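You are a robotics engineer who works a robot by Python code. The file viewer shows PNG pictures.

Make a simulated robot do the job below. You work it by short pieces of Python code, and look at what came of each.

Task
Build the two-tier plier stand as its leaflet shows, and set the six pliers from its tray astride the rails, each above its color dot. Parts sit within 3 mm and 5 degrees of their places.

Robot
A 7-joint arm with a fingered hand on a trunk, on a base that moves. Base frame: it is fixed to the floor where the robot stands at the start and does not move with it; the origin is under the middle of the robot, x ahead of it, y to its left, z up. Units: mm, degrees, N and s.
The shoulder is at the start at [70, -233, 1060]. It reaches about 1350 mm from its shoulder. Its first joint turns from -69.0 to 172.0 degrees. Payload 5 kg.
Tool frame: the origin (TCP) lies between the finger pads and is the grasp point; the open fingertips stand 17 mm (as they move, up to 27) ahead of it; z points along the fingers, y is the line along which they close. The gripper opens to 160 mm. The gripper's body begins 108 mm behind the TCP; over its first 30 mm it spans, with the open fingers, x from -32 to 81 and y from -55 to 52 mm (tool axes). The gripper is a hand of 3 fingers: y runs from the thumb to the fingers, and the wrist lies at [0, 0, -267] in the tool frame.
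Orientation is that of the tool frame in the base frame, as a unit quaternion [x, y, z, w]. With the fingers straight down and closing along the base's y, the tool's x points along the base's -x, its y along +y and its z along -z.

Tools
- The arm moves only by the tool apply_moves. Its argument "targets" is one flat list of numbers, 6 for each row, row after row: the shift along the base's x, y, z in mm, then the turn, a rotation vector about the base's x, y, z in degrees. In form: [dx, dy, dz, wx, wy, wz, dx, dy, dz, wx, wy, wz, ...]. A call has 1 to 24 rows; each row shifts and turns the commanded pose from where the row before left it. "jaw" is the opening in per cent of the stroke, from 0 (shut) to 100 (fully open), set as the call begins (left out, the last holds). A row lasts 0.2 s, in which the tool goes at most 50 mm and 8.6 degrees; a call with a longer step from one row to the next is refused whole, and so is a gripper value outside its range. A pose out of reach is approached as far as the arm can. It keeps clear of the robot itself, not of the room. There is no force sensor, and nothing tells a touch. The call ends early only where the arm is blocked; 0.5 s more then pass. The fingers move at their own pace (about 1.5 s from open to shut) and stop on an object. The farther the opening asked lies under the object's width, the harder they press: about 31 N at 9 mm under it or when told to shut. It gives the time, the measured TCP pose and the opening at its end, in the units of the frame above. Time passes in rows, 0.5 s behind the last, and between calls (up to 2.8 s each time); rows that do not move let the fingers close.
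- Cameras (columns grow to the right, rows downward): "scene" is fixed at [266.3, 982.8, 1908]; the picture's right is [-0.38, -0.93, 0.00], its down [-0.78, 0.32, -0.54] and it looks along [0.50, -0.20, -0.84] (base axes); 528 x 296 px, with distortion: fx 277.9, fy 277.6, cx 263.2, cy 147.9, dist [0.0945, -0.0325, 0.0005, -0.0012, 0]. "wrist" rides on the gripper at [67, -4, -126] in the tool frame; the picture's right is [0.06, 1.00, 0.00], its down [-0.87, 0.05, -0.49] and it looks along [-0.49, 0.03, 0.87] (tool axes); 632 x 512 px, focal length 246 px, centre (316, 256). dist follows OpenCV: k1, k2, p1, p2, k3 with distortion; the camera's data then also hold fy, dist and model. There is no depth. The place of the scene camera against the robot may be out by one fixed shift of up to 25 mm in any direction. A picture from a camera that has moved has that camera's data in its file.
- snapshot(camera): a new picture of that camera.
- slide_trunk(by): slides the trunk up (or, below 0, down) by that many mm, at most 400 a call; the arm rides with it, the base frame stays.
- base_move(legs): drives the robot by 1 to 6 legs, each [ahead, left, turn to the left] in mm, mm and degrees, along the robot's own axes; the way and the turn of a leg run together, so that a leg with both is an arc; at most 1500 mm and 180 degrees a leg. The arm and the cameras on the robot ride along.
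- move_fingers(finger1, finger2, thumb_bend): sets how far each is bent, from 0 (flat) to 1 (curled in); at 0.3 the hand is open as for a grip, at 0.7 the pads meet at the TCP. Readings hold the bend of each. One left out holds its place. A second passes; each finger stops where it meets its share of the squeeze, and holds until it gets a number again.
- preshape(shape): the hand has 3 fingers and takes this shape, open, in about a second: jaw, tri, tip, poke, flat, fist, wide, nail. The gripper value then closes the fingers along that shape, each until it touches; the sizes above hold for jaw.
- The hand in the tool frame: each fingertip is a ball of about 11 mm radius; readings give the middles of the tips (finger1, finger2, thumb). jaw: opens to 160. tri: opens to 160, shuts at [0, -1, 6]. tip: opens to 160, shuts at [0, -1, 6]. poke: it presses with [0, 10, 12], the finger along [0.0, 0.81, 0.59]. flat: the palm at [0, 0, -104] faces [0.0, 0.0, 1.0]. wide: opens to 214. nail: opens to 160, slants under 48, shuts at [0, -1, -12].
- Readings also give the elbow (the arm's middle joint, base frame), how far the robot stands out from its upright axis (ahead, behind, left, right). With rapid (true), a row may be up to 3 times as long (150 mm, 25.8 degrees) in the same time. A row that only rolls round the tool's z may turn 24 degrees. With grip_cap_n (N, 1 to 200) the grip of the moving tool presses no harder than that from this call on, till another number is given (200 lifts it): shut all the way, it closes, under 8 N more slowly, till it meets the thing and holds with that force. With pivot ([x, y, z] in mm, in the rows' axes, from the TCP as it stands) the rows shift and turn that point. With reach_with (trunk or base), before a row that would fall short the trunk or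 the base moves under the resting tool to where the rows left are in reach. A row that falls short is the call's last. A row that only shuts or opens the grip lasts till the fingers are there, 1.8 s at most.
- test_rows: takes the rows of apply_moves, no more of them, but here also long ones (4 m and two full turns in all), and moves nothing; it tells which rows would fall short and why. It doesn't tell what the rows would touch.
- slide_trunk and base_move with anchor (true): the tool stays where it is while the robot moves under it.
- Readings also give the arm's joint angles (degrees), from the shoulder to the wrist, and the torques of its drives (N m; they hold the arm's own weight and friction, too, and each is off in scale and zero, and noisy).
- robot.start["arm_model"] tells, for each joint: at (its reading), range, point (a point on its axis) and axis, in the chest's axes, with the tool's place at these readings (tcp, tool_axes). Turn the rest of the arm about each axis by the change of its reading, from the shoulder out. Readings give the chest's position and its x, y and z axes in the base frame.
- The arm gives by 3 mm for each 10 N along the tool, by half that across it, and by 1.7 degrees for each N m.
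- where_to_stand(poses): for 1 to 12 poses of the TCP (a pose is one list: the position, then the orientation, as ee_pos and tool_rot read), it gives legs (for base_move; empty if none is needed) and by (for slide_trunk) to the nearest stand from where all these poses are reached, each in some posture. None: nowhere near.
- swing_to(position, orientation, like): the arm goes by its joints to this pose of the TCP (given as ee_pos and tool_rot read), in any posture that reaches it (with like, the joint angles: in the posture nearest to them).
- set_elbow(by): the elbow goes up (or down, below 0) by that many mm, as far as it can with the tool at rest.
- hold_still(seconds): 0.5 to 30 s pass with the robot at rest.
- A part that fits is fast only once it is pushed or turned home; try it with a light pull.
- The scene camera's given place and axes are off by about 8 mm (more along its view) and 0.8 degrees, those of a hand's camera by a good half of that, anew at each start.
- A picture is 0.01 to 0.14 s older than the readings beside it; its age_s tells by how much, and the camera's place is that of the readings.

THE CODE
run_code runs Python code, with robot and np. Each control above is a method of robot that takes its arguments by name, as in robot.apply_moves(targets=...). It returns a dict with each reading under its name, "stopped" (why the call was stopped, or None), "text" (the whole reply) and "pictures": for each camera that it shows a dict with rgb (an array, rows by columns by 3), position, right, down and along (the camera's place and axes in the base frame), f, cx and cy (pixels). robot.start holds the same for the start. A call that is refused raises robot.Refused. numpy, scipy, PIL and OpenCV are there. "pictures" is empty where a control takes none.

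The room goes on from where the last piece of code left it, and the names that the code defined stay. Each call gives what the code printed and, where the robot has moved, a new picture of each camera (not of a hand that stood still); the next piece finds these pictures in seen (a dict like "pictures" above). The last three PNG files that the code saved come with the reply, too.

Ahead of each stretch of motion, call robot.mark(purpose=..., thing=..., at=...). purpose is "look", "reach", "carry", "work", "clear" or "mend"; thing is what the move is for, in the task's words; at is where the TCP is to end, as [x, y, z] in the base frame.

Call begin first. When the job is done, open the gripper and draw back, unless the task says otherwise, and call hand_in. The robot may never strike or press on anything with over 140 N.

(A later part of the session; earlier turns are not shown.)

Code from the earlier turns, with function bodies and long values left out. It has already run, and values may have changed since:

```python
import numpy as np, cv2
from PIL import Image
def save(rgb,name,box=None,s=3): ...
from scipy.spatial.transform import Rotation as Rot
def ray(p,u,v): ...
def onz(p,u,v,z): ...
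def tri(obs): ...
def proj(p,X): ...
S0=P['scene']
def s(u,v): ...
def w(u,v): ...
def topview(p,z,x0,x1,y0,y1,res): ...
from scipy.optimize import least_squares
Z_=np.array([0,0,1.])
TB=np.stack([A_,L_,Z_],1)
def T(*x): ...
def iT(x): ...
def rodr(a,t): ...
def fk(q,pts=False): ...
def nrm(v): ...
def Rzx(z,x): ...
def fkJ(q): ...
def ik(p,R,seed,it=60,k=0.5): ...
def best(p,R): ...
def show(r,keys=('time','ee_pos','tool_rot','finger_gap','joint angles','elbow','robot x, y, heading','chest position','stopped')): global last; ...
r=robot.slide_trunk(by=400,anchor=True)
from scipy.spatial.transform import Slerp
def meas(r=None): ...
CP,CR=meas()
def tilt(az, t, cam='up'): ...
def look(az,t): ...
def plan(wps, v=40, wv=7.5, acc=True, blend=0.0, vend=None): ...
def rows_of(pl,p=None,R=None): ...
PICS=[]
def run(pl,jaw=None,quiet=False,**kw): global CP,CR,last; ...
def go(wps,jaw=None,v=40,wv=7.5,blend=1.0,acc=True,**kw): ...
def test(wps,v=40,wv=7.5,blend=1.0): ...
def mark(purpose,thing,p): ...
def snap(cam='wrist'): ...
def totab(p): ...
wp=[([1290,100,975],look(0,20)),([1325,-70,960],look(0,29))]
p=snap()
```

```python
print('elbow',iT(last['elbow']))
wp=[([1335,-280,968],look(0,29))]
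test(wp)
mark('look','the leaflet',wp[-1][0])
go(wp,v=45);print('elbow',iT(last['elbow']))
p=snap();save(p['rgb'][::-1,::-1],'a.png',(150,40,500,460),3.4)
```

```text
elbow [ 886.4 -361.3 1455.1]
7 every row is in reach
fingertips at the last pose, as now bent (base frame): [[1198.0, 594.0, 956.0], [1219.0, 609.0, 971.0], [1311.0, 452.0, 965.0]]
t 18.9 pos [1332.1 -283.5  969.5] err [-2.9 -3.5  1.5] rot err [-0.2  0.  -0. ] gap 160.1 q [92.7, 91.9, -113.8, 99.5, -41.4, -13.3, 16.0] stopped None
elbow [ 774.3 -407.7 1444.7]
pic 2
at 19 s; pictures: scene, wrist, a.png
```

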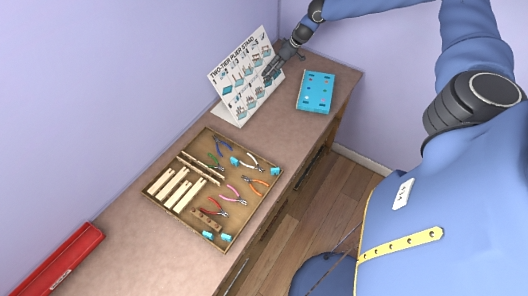

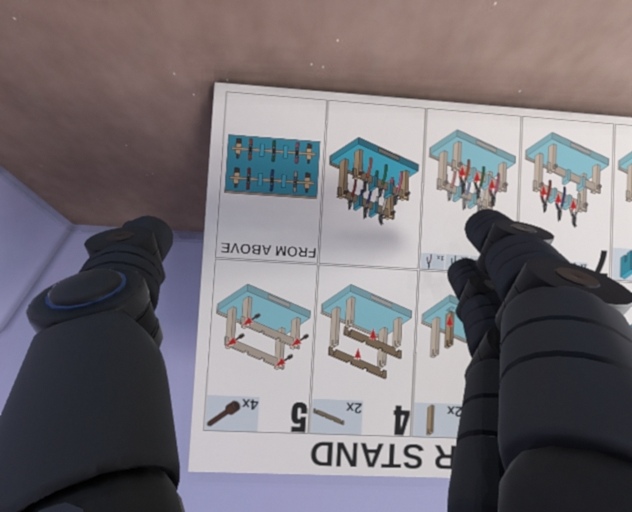

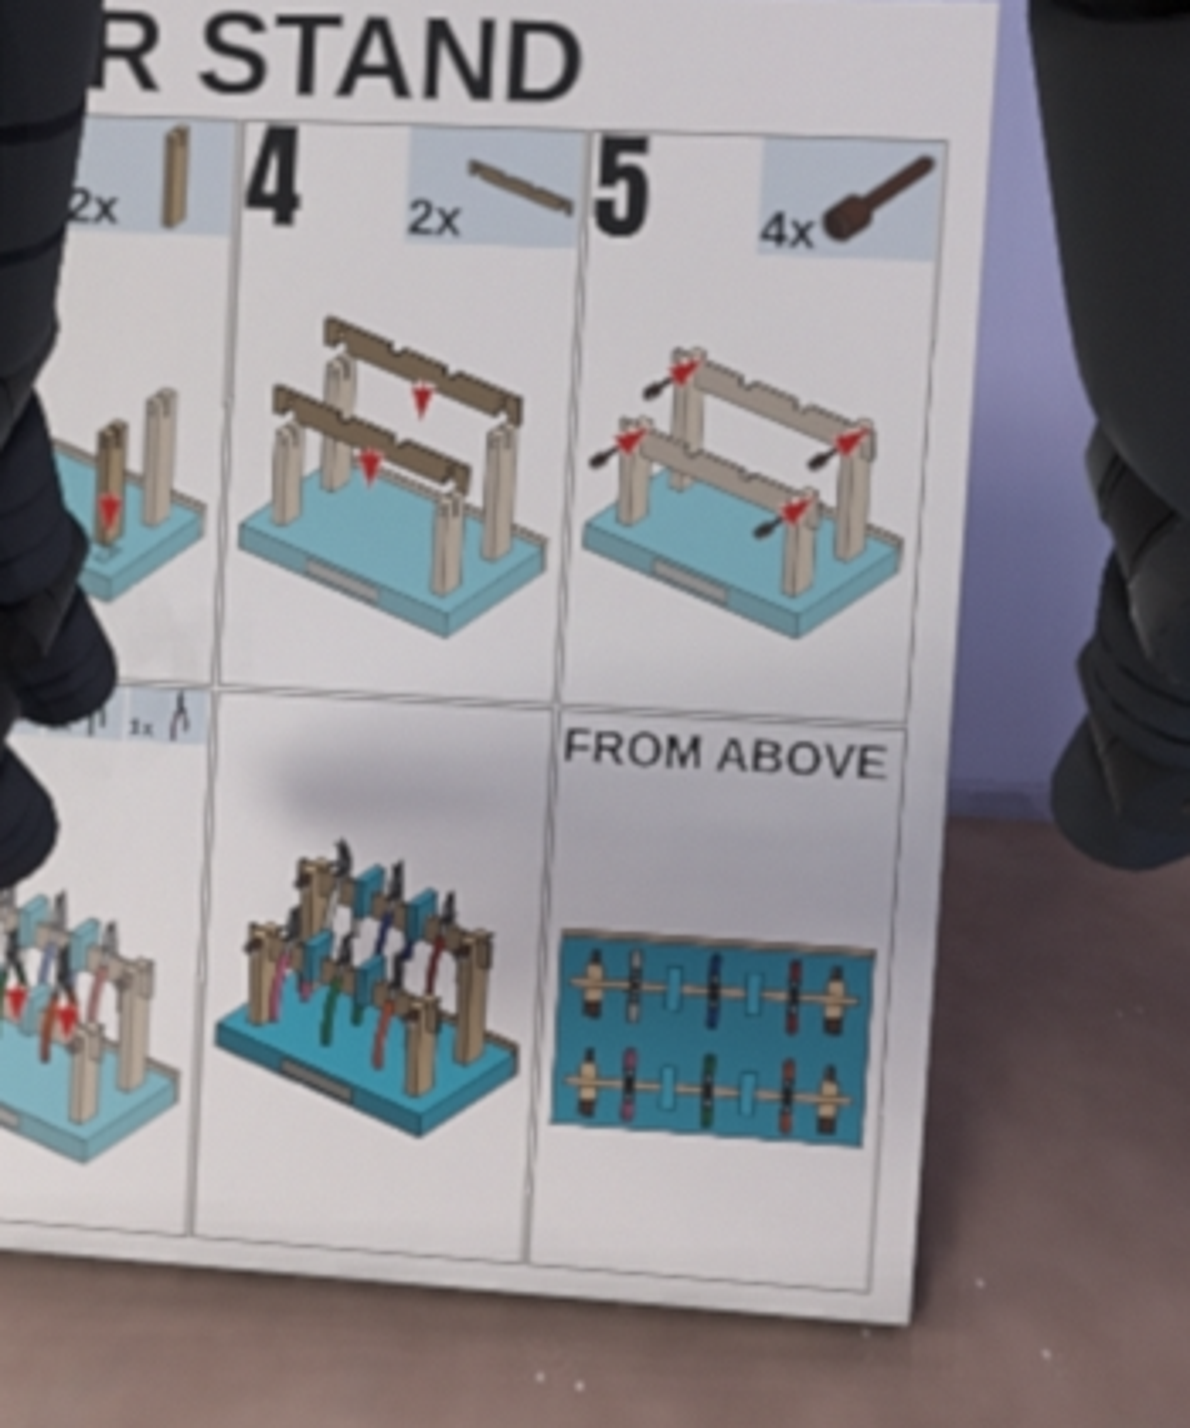

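```python
def avg(n=4,cam='wrist'):
    ps=[robot.snapshot(camera=cam)['pictures'][cam] for i in range(n)]
    p=totab(ps[-1]);p['rgb']=np.clip(np.mean([q['rgb'].astype(float) for q in ps],0)+.5,0,255).astype(np.uint8)
    p['tp'],p['tR']=meas();p['cam']=cam;p['tips']=np.array(last['fingertips']);PICS.append(p);print('pic',len(PICS)-1);return p
p=avg(6)
im=p['rgb'][::-1,::-1]
save(im,'a.png',(215,75,430,235),6);save(im,'b.png',(205,270,415,390),6)
wp=[([1185,-337,945],look(22,0))]
test(wp)
mark('look','the sockets of the base plate',wp[-1][0])
go(wp,v=45);print('elbow',iT(last['elbow']))
p=avg();save(p['rgb'][::-1,::-1],'c.png',(100,250,540,512),3)
```

```text
pic 3
7 every row is in reach
fingertips at the last pose, as now bent (base frame): [[1083.0, 430.0, 940.0], [1099.0, 456.0, 940.0], [1243.0, 343.0, 941.0]]
t 20.7 pos [1181.5 -335.6  947.4] err [-3.5  1.4  2.4] rot err [-0.1 -0.5 -0. ] gap 160.1 q [89.5, 91.9, -107.8, 94.4, -71.2, -1.9, -6.4] stopped None
elbow [ 781.  -403.9 1447. ]
pic 4
at 21 s; pictures: scene, wrist, a.png, b.png, c.png
```

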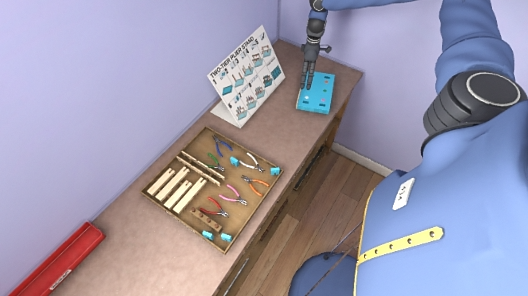

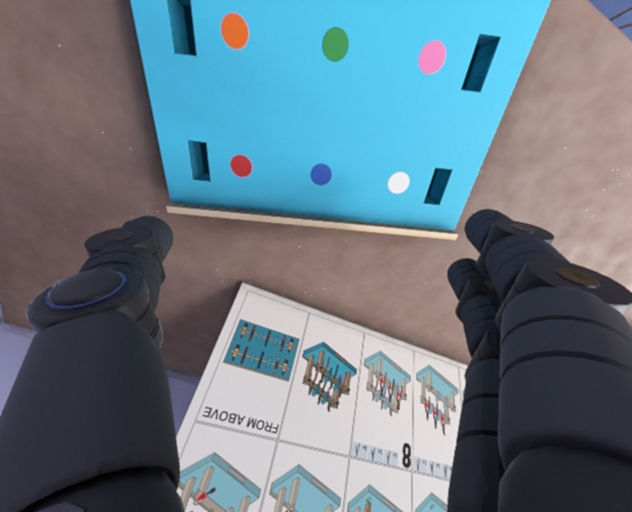

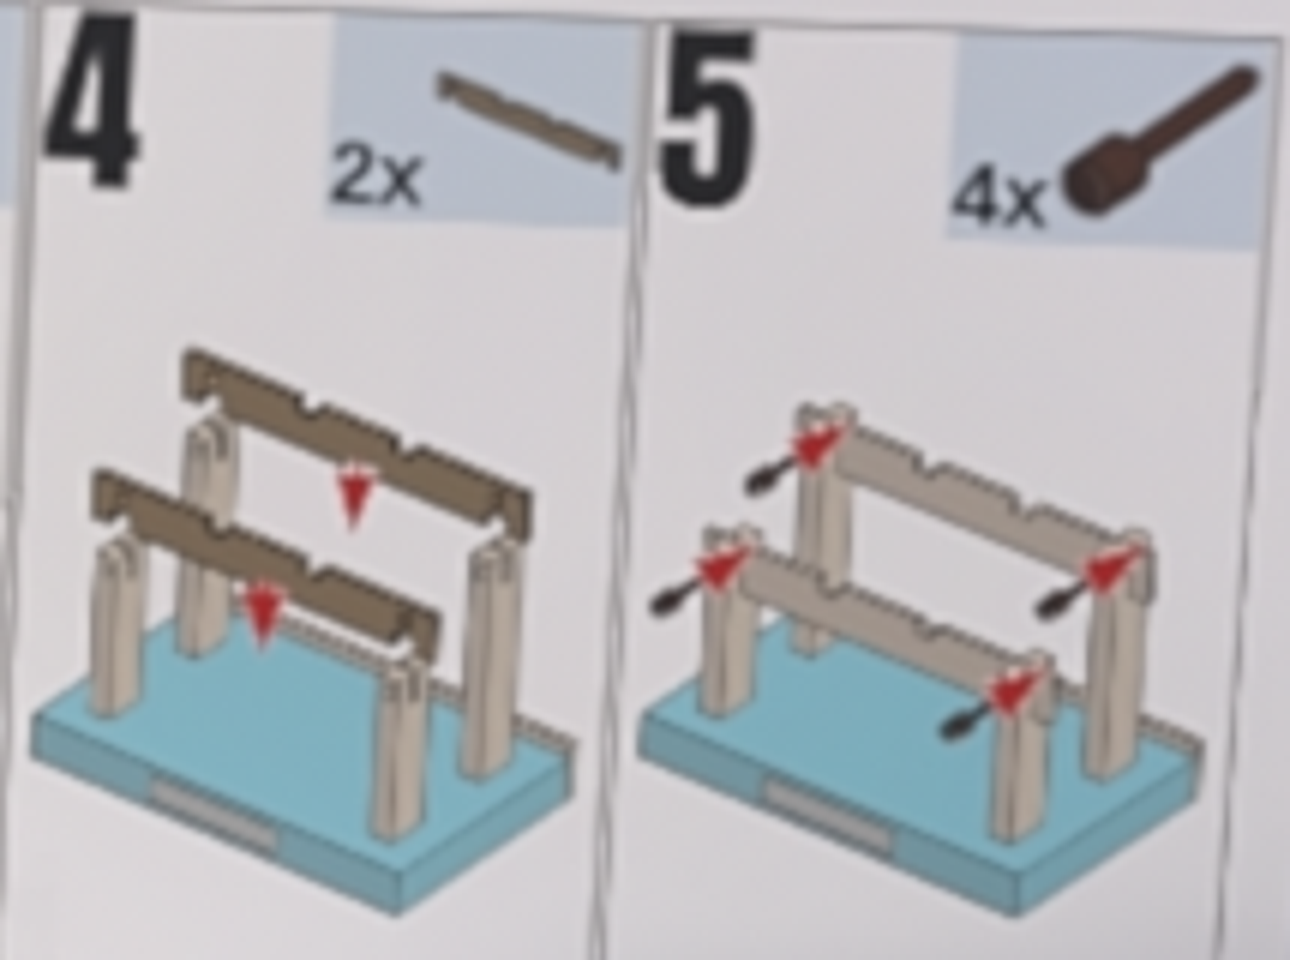

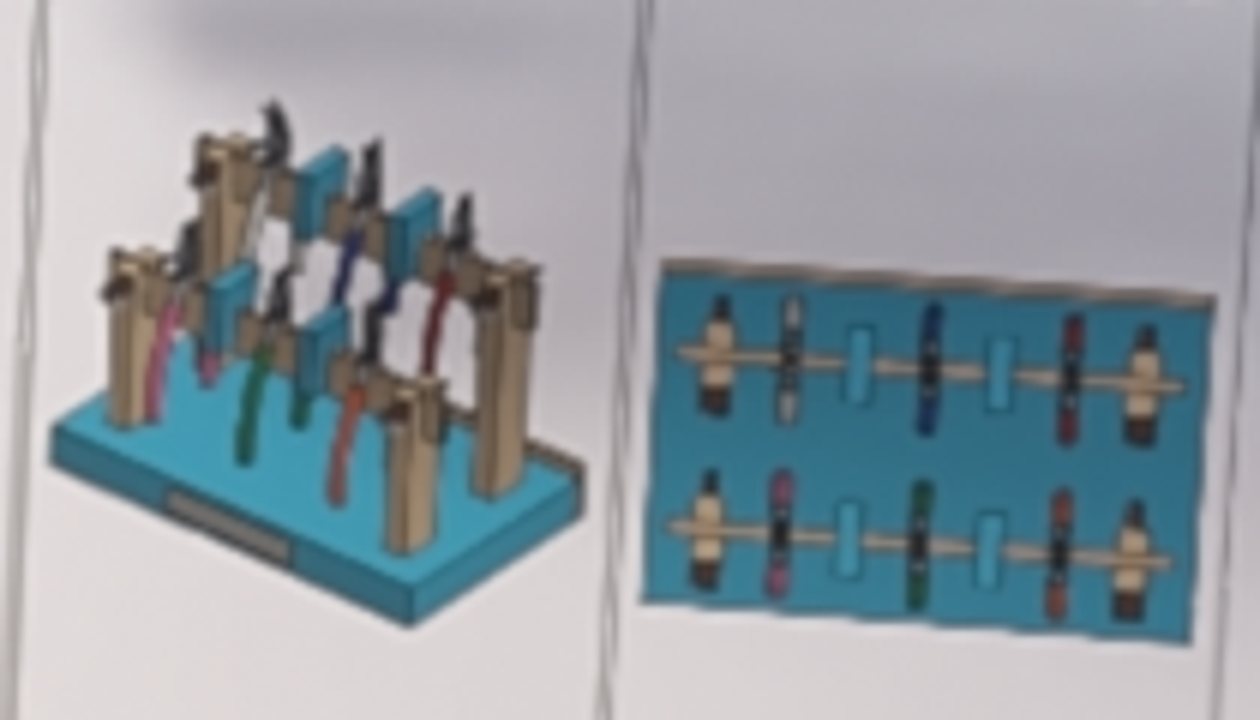

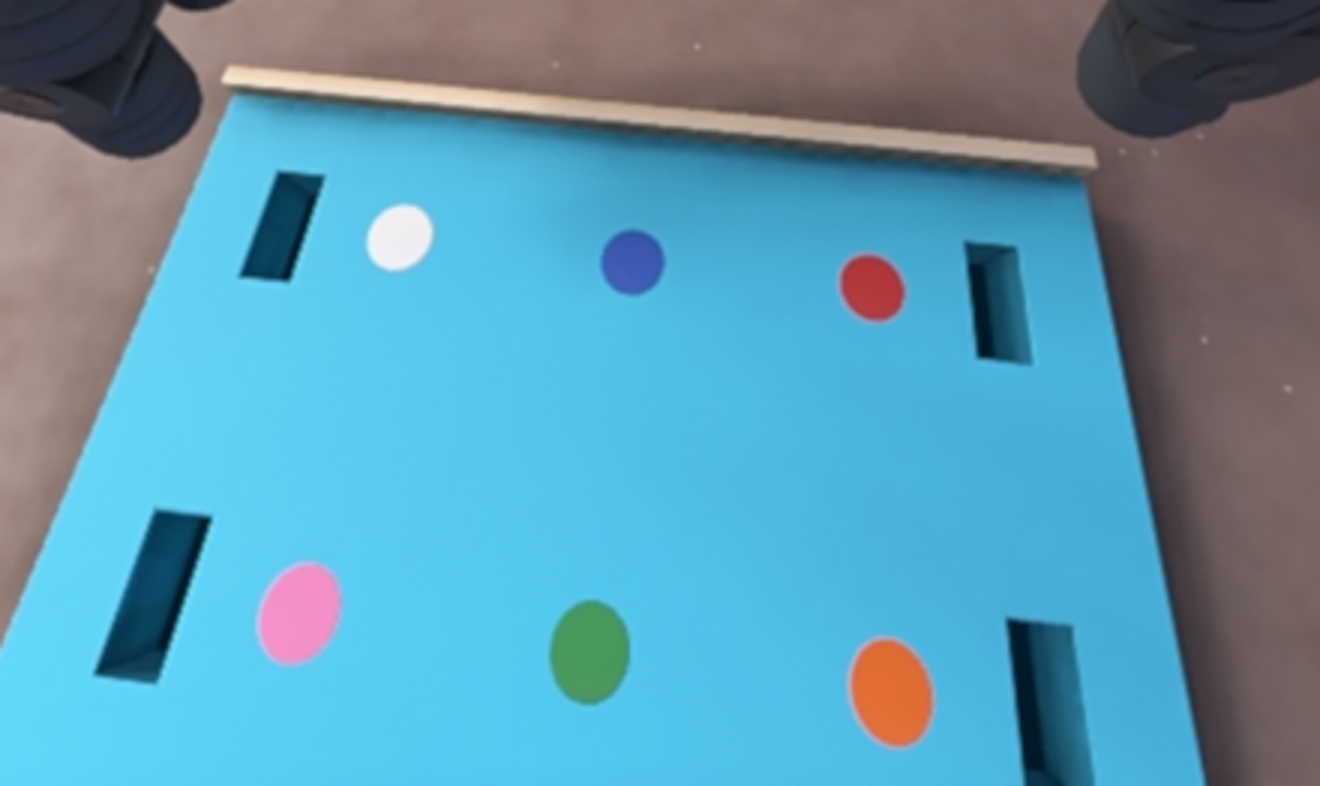

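```python
wp=[([1100,-300,945],look(-68,0))]
test(wp+[([1270,400,930],look(-90,-35))])
mark('look','the sockets of the base plate, on the way to the tray',wp[-1][0])
go(wp,v=45,wv=8.3);print('elbow',iT(last['elbow']))
p=avg();save(p['rgb'],'c.png',(130,0,500,330),3)
```

```text
32 every row is in reach
fingertips at the last pose, as now bent (base frame): [[883.0, 1113.0, 935.0], [897.0, 1092.0, 918.0], [741.0, 998.0, 927.0]]
t 23.9 pos [1097.1 -301.   946.5] err [-2.9 -1.   1.5] rot err [-0.1  0.2  0.2] gap 160.1 q [86.1, 98.8, -104.9, 107.2, -72.2, -5.4, 88.8] stopped None
elbow [ 709.8 -419.8 1448. ]
pic 5
at 24 s; pictures: scene, wrist, c.png
```

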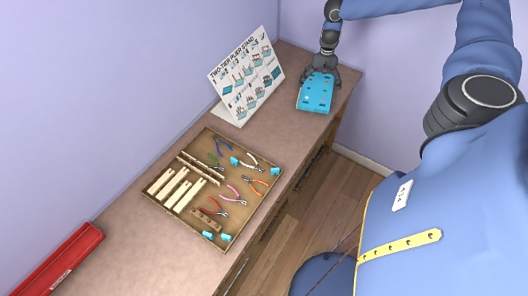

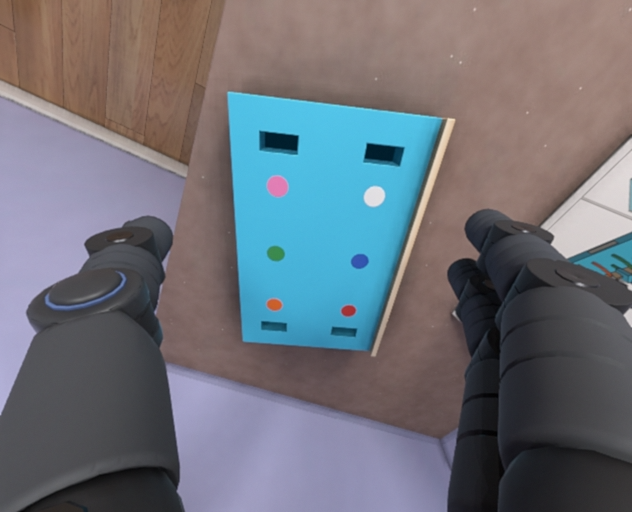

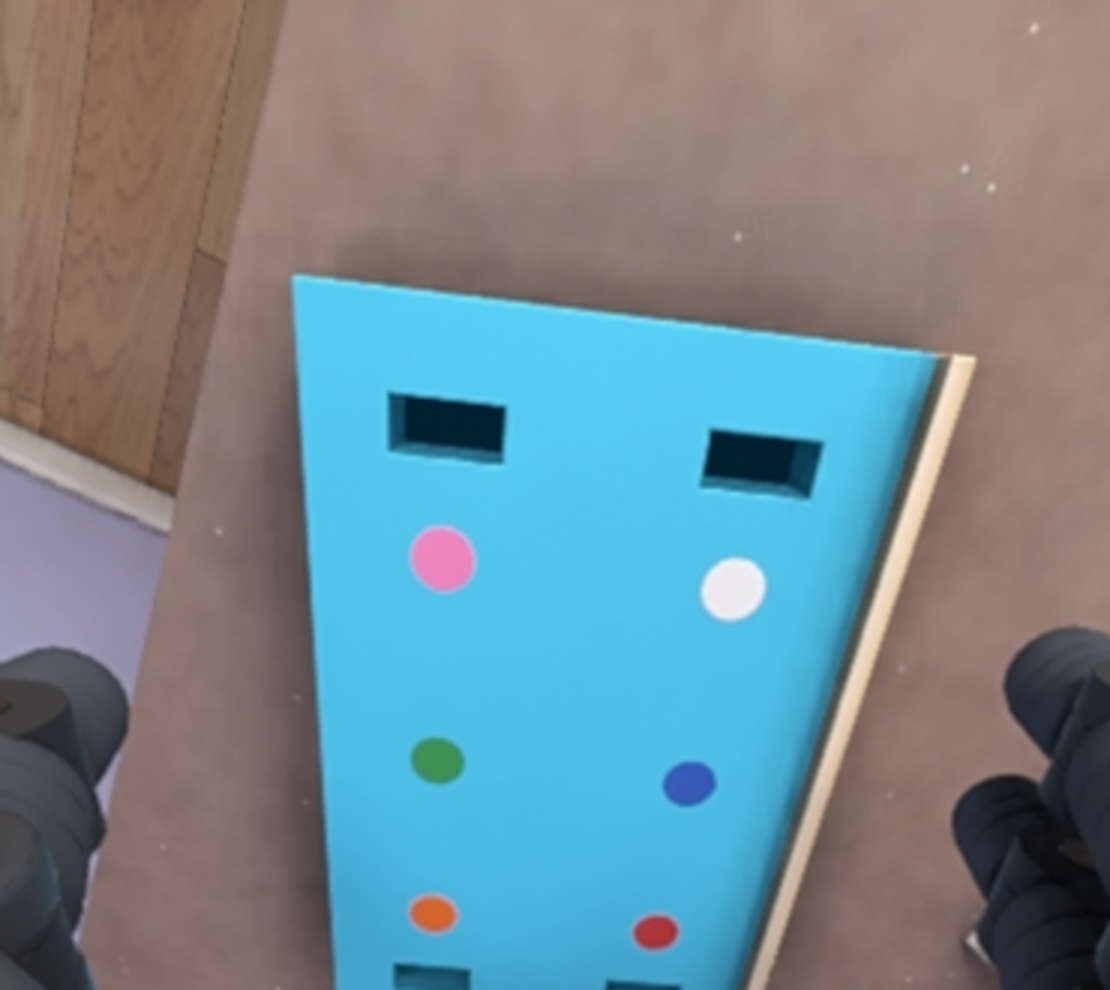

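```python
np.set_printoptions(precision=2,suppress=True,linewidth=170)
def camR(p): return np.stack([p['right'],p['down'],p['along']],1)
for p in PICS:
    print(p['tR'].T@(p['position']-p['tp']),Rot.from_matrix(p['tR'].T@camR(p)).as_rotvec(degrees=True),p['f'])
def blob(p,u,v,r=22):
    im=p['rgb'].astype(float);u=int(round(u));v=int(round(v))
    y0,x0=max(0,v-r),max(0,u-r);sub=im[y0:v+r+1,x0:u+r+1]
    c=im[v-1:v+2,u-1:u+2].mean((0,1))
    m=(np.linalg.norm(sub-c,axis=2)<45).astype(np.uint8)
    n,lab=cv2.connectedComponents(m);m=(lab==lab[v-y0,u-x0]).astype(np.uint8)
    d1=cv2.dilate(m,np.ones((7,7)));d2=cv2.dilate(m,np.ones((11,11)))
    bg=np.median(sub[(d2>0)&(d1==0)],0)
    a=np.clip((sub-bg)@(c-bg)/((c-bg)@(c-bg)),0,1)*d1
    a=np.clip((a-.2)/.6,0,1)
    yy,xx=np.mgrid[:a.shape[0],:a.shape[1]]
    # weight by plane area for perspective correctness
    return (a*xx).sum()/a.sum()+x0,(a*yy).sum()/a.sum()+y0
names=['white','blue','red','pink','green','orange']
D4=[blob(PICS[4],*uv) for uv in [(398,182),(321,174),(241,166),(432,57),(335,44),(234,31)]]
D5=[blob(PICS[5],*uv) for uv in [(374,196),(359,261),(348,311),(277,186),(276,253),(274,304)]]
for n,a,b in zip(names,D4,D5): print(n,np.array(a),np.array(b),*tri([(PICS[4],a[0]+.5,a[1]+.5),(PICS[5],b[0]+.5,b[1]+.5)]))
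print(robot.snapshot(camera='wrist')['text'])
```

```text
[  66.37   -5.41 -124.83] [-23.69 -22.27  84.29] 245.9
[  66.46   -3.78 -126.64] [-23.53 -22.05  84.51] 245.9
[  66.24   -3.52 -126.58] [-23.54 -22.14  84.38] 245.9
[  66.24   -3.52 -126.58] [-23.54 -22.14  84.38] 245.9
[  66.87   -4.94 -125.06] [-23.59 -22.19  84.4 ] 245.9
[  66.09   -3.6  -124.36] [-23.56 -22.36  84.37] 245.9
white [398.25 182.28] [373.97 195.95] [1139.14 -276.36  852.18] [3.4, 3.4]
blue [320.53 174.2 ] [359.32 260.87] [1162.71 -341.12  850.69] [3.3, 3.3]
red [240.74 165.51] [348.14 310.39] [1186.37 -406.53  849.12] [3.4, 3.4]
pink [431.76  56.93] [277.15 185.82] [1057.47 -306.03  852.69] [3.7, 3.7]
green [334.88  43.95] [275.37 253.1 ] [1080.46 -370.45  852.57] [3.8, 3.8]
orange [234.33  30.55] [273.94 304.24] [1103.38 -434.84  852.28] [3.8, 3.8]
taken
at 24 s; pictures: none, as the robot has not moved
```

```python
HE_t=np.mean([p['tR'].T@(p['position']-p['tp']) for p in PICS],0)
HE_R=Rot.from_matrix([p['tR'].T@camR(p) for p in PICS]).mean().as_matrix()
print(HE_t,HE_R)
def toolpose(p):
    R2=camR(p)@HE_R.T;R=Rot.from_matrix([R2,p['tR']]).mean().as_matrix()
    return (p['tp']+p['position']-R@HE_t)/2,R
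FM=np.full((512,632),255,np.uint8)
cv2.fillPoly(FM,[np.array([(0,400),(20,300),(80,225),(160,205),(182,235),(175,330),(195,511),(0,511)]),np.array([(440,511),(440,260),(462,205),(520,205),(631,270),(631,511)])],0)
sift=cv2.SIFT_create(contrastThreshold=0.02)
def warpplane(p,o,ex,ey,w,h,res=0.5):
    X,Y=np.meshgrid(np.arange(int(w/res))*res,np.arange(int(h/res))*res)
    uv=proj(p,o+X.reshape(-1,1)*ex+Y.reshape(-1,1)*ey).reshape(*X.shape,2).astype(np.float32)-.5
    return cv2.remap(p['rgb'],uv[...,0],uv[...,1],cv2.INTER_CUBIC),cv2.remap(FM,uv[...,0],uv[...,1],cv2.INTER_NEAREST),uv
# leaflet plane, rectified, then tracked
o=np.array([1472,45,1090.]);ex=np.array([0,-1.,0]);ey=nrm([-152,0,-255])
WL={i:warpplane(PICS[i],o,ex,ey,440,310) for i in (1,3,4,5)}
OBS=[]
def hp(im):
    g=cv2.cvtColor(im,cv2.COLOR_RGB2GRAY).astype(np.float32);g=cv2.GaussianBlur(g,(0,0),1.5);return g/(cv2.GaussianBlur(g,(0,0),15)+5)
ref=3;G={i:hp(WL[i][0]) for i in WL};M={i:cv2.erode(WL[i][1],np.ones((45,45))) for i in WL}
pts=cv2.goodFeaturesToTrack(G[ref],150,0.05,22,mask=M[ref],blockSize=11)[:,0].astype(int)
for k,(x,y) in enumerate(pts):
    if min(x,y)<50 or x>830 or y>570: continue
    t=G[ref][y-18:y+19,x-18:x+19];ob=[(ref,f'L{k}',*WL[ref][2][y,x])]
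    for i in (1,4,5):
        if not M[i][y,x]: continue
        c=cv2.matchTemplate(G[i][y-48:y+49,x-48:x+49],t,cv2.TM_CCOEFF_NORMED);_,mx,_,(a,b)=cv2.minMaxLoc(c)
        if mx>0.9 and 0<a<60 and 0<b<60:
            da=(c[b,a-1]-c[b,a+1])/2/(c[b,a-1]-2*c[b,a]+c[b,a+1]);db=(c[b-1,a]-c[b+1,a])/2/(c[b-1,a]-2*c[b,a]+c[b+1,a])
            xx,yy=x+a-30+da,y+b-30+db
            ob.append((i,f'L{k}',*(proj(PICS[i],o+xx*.5*ex+yy*.5*ey)[0]-.5)))
    if len(ob)>1: OBS+=ob
from collections import Counter
print(Counter(o_[0] for o_ in OBS))
for n,a,b in zip(names,D4,D5): OBS+=[(4,n,*a),(5,n,*b)]
Image.fromarray(np.vstack([np.hstack([WL[1][0],WL[3][0]]),np.hstack([WL[4][0],WL[5][0]])])).save('a.png')
im=cv2.resize(PICS[5]['rgb'],None,fx=4,fy=4,interpolation=cv2.INTER_CUBIC)
im=np.clip((im/255.)**.6*255,0,255).astype(np.uint8)
for t in np.array([[15,90,6.5],[-15,90,6.5],[0.3,-91.7,4.5]]):
    c=HE_R.T@(t-HE_t);d=nrm(c);e1=nrm(np.cross(d,[0,0,1]));e2=np.cross(d,e1)
    for a in np.linspace(0,6.28,60):
        x=c+11*(e1*np.cos(a)+e2*np.sin(a));cv2.circle(im,(int((316+245.9*x[0]/x[2])*4),int((256+245.9*x[1]/x[2])*4)),1,(255,0,0),-1)
Image.fromarray(np.hstack([im[760:1300,300:800],im[760:1300,1700:2200]])).save('b.png')
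```

```text
[  66.38   -4.13 -125.68] [[ 0.06 -0.87 -0.49]
 [ 1.    0.05  0.03]
 [ 0.   -0.49  0.87]]
Counter({3: 60, 4: 53, 1: 37})
at 24 s; pictures: a.png, b.png
```

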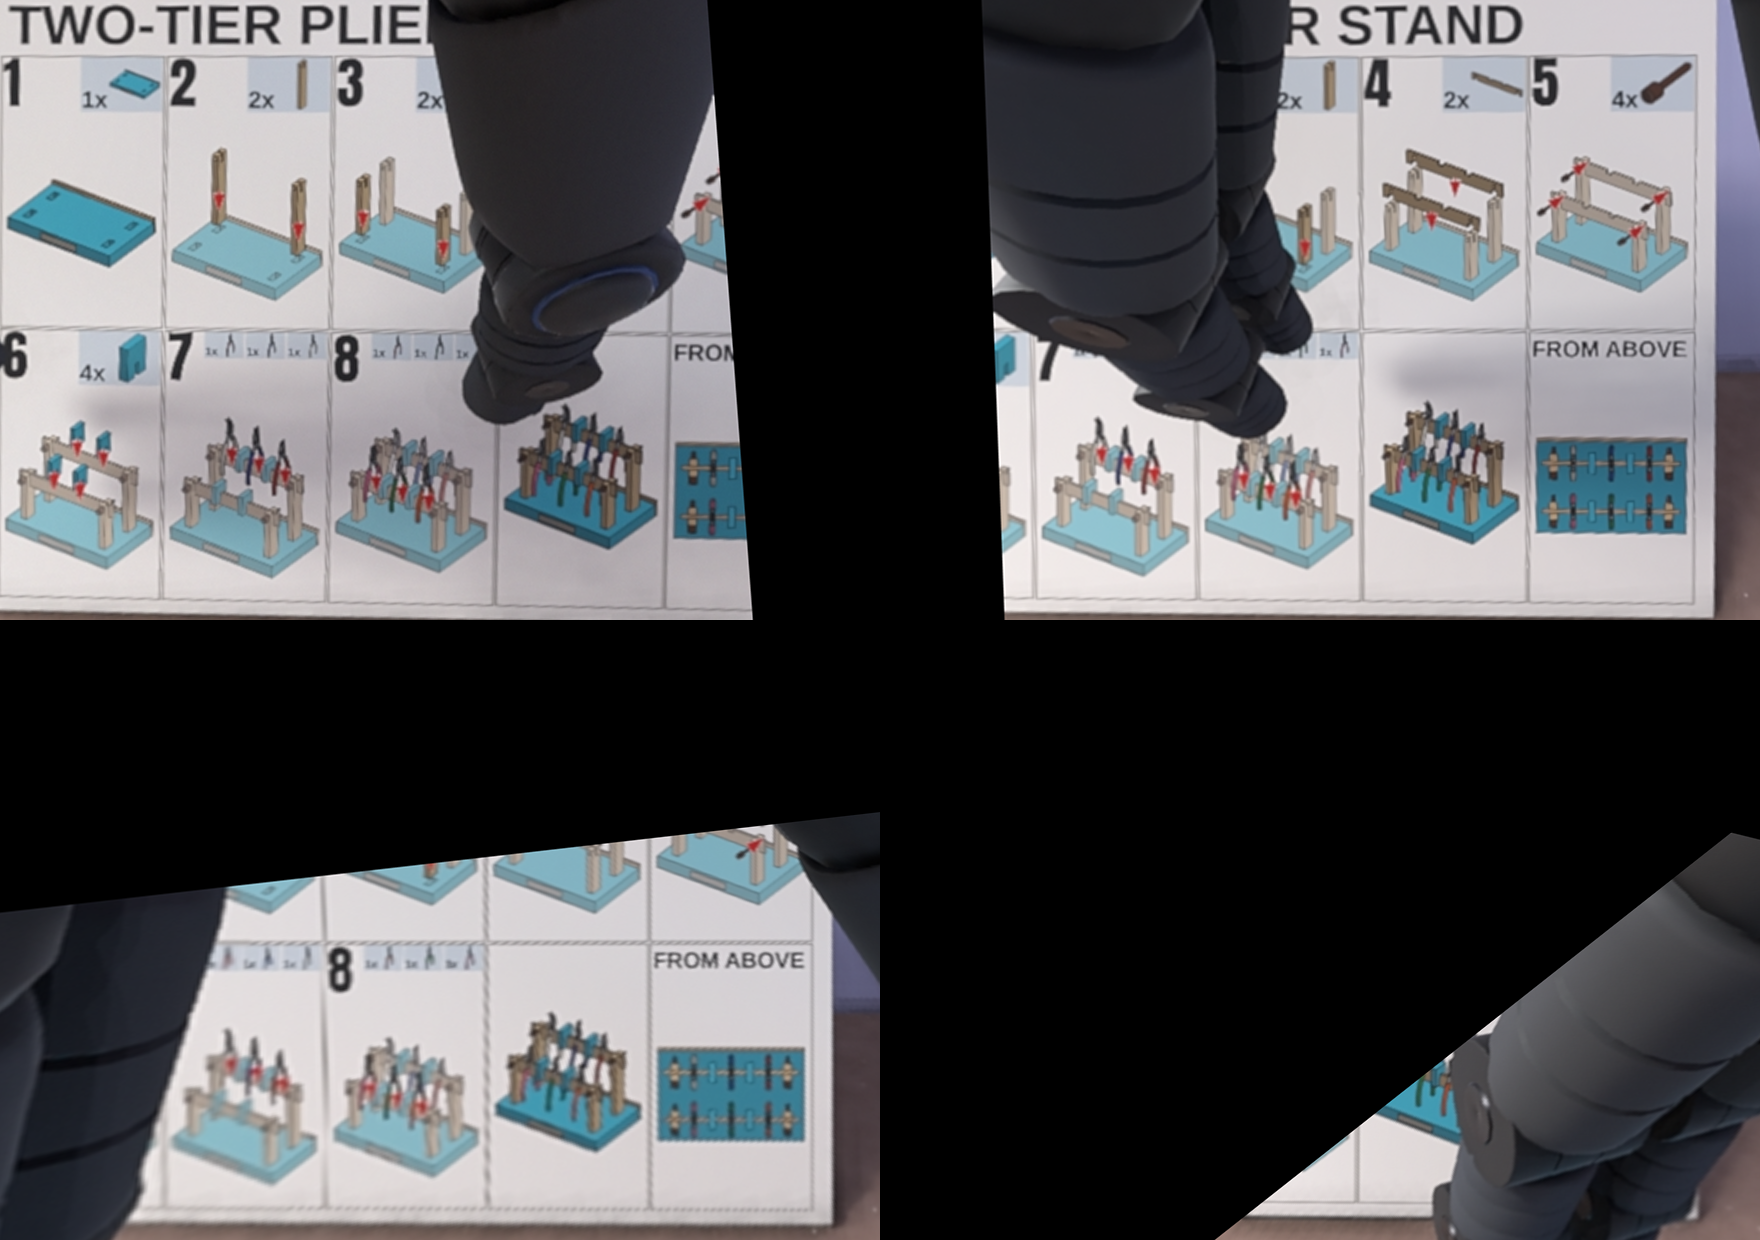

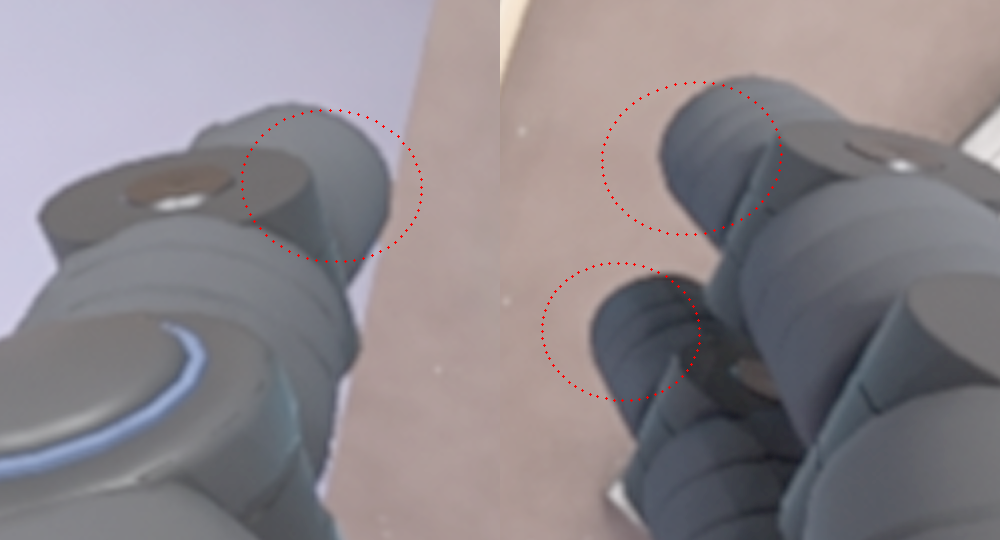

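```python
F0=245.9
CAL=np.zeros(7)
def campose(p,cal=None,d=np.zeros(6)):
    cal=CAL if cal is None else cal
    t,R=p.get('tpose') or toolpose(p);p['tpose']=(t,R)
    t=t+d[:3];R=Rot.from_rotvec(d[3:],degrees=True).as_matrix()@R
    return t+R@(HE_t+HE_R@cal[:3]),R@HE_R@Rot.from_rotvec(cal[3:6],degrees=True).as_matrix(),F0+cal[6]
DP={}
def cam(i,cal=None,d=None):
    p=PICS[i];o,R,f=campose(p,cal,DP.get(i,np.zeros(6)) if d is None else d)
    return dict(position=o,right=R[:,0],down=R[:,1],along=R[:,2],f=f,cx=315.5,cy=255.5,rgb=p['rgb'])
def BA(OBS,flat=[],fsig=0.01,sp=0.6,sr=0.08,spx=0.3,verbose=True):
    ids=sorted({o[0] for o in OBS});ns=sorted({o[1] for o in OBS})
    X0=np.array([tri([(cam(o[0]),o[2],o[3]) for o in OBS if o[1]==n])[0] for n in ns])
    pi=np.array([ids.index(o[0]) for o in OBS]);ni=np.array([ns.index(o[1]) for o in OBS]);uv=np.array([o[2:4] for o in OBS],float)
    sg=np.array([o[4] if len(o)>4 else spx for o in OBS])
    fl=[[ns.index(n) for n in g if n in ns] for g in flat]
    def f(x):
        cal=x[:7];d=x[7:7+6*len(ids)].reshape(-1,6);X=x[7+6*len(ids):].reshape(-1,3)
        r=np.zeros((len(OBS),2))
        for k,i in enumerate(ids):
            m=pi==k;r[m]=proj(cam(i,cal,d[k]),X[ni[m]])-uv[m]
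        f.r=r
        return np.concatenate([(r/sg[:,None]).ravel(),cal/np.array([4,4,7,.5,.5,.5,fsig]),(d/np.array([sp]*3+[sr]*3)).ravel()]+[(X[g,2]-X[g,2].mean())/.1 for g in fl])
    x0=np.r_[CAL,np.concatenate([DP.get(i,np.zeros(6)) for i in ids]),X0.ravel()]
    s_=least_squares(f,x0,loss='soft_l1',f_scale=2,x_scale='jac');f(s_.x)
    C=np.linalg.pinv(s_.jac.T@s_.jac);x=s_.x
    d=x[7:7+6*len(ids)].reshape(-1,6)
    if verbose:
        print('cal',x[:7],'sd',np.sqrt(np.diag(C))[:7],'rms',np.sqrt((f.r**2).mean()),'cost',s_.cost)
        for k,i in enumerate(ids): print(i,d[k],np.sqrt((f.r[pi==k]**2).mean()).round(2))
    return x[:7],dict(zip(ids,d)),dict(zip(ns,x[7+6*len(ids):].reshape(-1,3))),f.r
for fs in (0.01,5):
    c,d,X,r=BA(OBS,[names],fs)
    for n in names: print(n,X[n])
```

```text
cal [-2.66 -0.78  9.99 -0.35  0.28 -0.02  0.  ] sd [2.43 2.57 1.75 0.16 0.18 0.18 0.01] rms 0.05089983025308967 cost 14.839278652782937
1 [ 0.36 -0.15  0.27 -0.18 -0.01  0.25] 0.06
3 [-0.23  0.54 -0.23  0.14  0.01 -0.09] 0.04
4 [ 0.   -0.3  -0.3  -0.   -0.01 -0.03] 0.05
5 [-0.12 -0.06  0.25 -0.    0.   -0.02] 0.06
white [1141.31 -279.54  849.72]
blue [1164.04 -342.4   849.72]
red [1186.45 -405.    849.73]
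pink [1061.61 -308.29  849.73]
green [1084.18 -371.06  849.72]
orange [1106.67 -433.61  849.72]
cal [-2.67 -0.81  9.83 -0.36  0.27 -0.03  0.16] sd [2.43 2.58 2.37 0.18 0.18 0.19 1.56] rms 0.05095244053267327 cost 14.833800877047654
1 [ 0.36 -0.15  0.26 -0.18 -0.01  0.24] 0.06
3 [-0.23  0.55 -0.22  0.14  0.01 -0.1 ] 0.04
4 [ 0.   -0.3  -0.3   0.   -0.01 -0.02] 0.05
5 [-0.12 -0.06  0.26 -0.    0.   -0.02] 0.07
white [1141.31 -279.56  849.69]
blue [1164.05 -342.43  849.7 ]
red [1186.47 -405.03  849.7 ]
pink [1061.58 -308.31  849.7 ]
green [1084.16 -371.1   849.7 ]
orange [1106.67 -433.66  849.7 ]
at 24 s; pictures: none, as the robot has not moved
```

```python
CAL,DP,X,r=BA(OBS,[names],verbose=False)
def toolcam(cal=None,rgb=None):
    cal=CAL if cal is None else cal
    R=HE_R@Rot.from_rotvec(cal[3:6],degrees=True).as_matrix()
    return dict(position=HE_t+HE_R@cal[:3],right=R[:,0],down=R[:,1],along=R[:,2],f=F0+cal[6],cx=315.5,cy=255.5,rgb=rgb)
def ball(c,X,r=11,n=50):
    d=nrm(X-c['position']);e1=nrm(np.cross(d,[0.3,0.2,1]));e2=np.cross(d,e1);a=np.linspace(0,2*np.pi,n)[:,None]
    return proj(c,X+r*(e1*np.cos(a)+e2*np.sin(a)))
from PIL import ImageDraw
def view(rgb,box,s,name=None,lines=[],dots=[],gamma=1,grid=0,col=(255,0,0)):
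    x0,y0,x1,y1=box
    im=Image.fromarray((255*(rgb/255.)**gamma).astype(np.uint8)).crop(box).resize((int((x1-x0)*s),int((y1-y0)*s)),Image.BICUBIC)
    d=ImageDraw.Draw(im);cv=lambda uv:[((u-x0+.5)*s,(v-y0+.5)*s) for u,v in uv]
    for l in lines: d.line(cv(l),fill=col,width=1)
    for l in dots:
        for u,v in cv(l): d.ellipse((u-1,v-1,u+1,v+1),fill=col)
    if grid:
        for u in range(-(-x0//grid)*grid,x1,grid):
            d.text(((u-x0+.5)*s+2,0),str(u),fill=(255,255,0))
            for v in range(-(-y0//grid)*grid,y1,grid):
                a,b=cv([(u,v)])[0];d.line([(a-3,b),(a+3,b)],fill=(255,0,255));d.line([(a,b-3),(a,b+3)],fill=(255,0,255))
        for v in range(-(-y0//grid)*grid,y1,grid): d.text((0,(v-y0+.5)*s+2),str(v),fill=(255,255,0))
    if name: im.save(name)
    return np.array(im)
tips=np.array([[15,90,6.5],[-15,90,6.5],[0.3,-91.7,4.5]]);tc=toolcam()
ds=[ball(tc,t) for t in tips]
Image.fromarray(np.hstack([view(PICS[5]['rgb'],b,5,dots=ds,gamma=.6) for b in [(80,190,200,320),(425,190,545,320)]])).save('a.png')
Cc=np.mean([X[n] for n in names],0);U=nrm((X['red']-X['white']+X['orange']-X['pink'])*[1,1,0]);V=np.cross(Z_,U)
print(Cc,U,V,np.degrees(np.arctan2(U[1],U[0])))
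for n in names: print(n,(X[n]-Cc)@U,(X[n]-Cc)@V)
def ortho(c,o,ex,ey,xr,yr,res,grid=10,gamma=1,lines=[]):
    xs=np.arange(xr[0],xr[1],res)+res/2;ys=np.arange(yr[1],yr[0],-res)-res/2
    Xg,Yg=np.meshgrid(xs,ys);uv=proj(c,o+Xg.reshape(-1,1)*ex+Yg.reshape(-1,1)*ey).reshape(*Xg.shape,2).astype(np.float32)
    im=cv2.remap(c['rgb'],uv[...,0],uv[...,1],cv2.INTER_CUBIC);im=Image.fromarray((255*(im/255.)**gamma).astype(np.uint8));d=ImageDraw.Draw(im)
    px=lambda x,y:((x-xr[0])/res,(yr[1]-y)/res)
    if grid:
        gx=np.arange(np.ceil(xr[0]/grid)*grid,xr[1],grid);gy=np.arange(np.ceil(yr[0]/grid)*grid,yr[1],grid)
        for x in gx:
            d.text((px(x,0)[0]+1,0),'%d'%x,fill=(255,255,0))
            for y in gy:
                a,b=px(x,y);d.line([(a-2,b),(a+2,b)],fill=(255,0,255));d.line([(a,b-2),(a,b+2)],fill=(255,0,255))
        for y in gy: d.text((0,px(0,y)[1]+1),'%d'%y,fill=(255,255,0))
    for l in lines: d.line([px(*q) for q in l],fill=(255,0,0))
    return np.array(im)
Image.fromarray(np.vstack([ortho(cam(i),Cc,U,V,(-130,130),(-80,85),.2) for i in (4,5)])).save('b.png')
```

```text
[1124.04 -356.65  849.72] [ 0.34 -0.94  0.  ] [ 0.94  0.34 -0.  ] -70.21591908989139
white -66.71129092332016 42.34567018250055
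blue 0.1307254387122233 42.45897975647332
red 66.61576496951416 42.36230179810063
pink -66.64148990408059 -42.37978269627998
green 0.06902914701089112 -42.39075472891432
orange 66.53726127216315 -42.396414311880086
at 24 s; pictures: a.png, b.png
```

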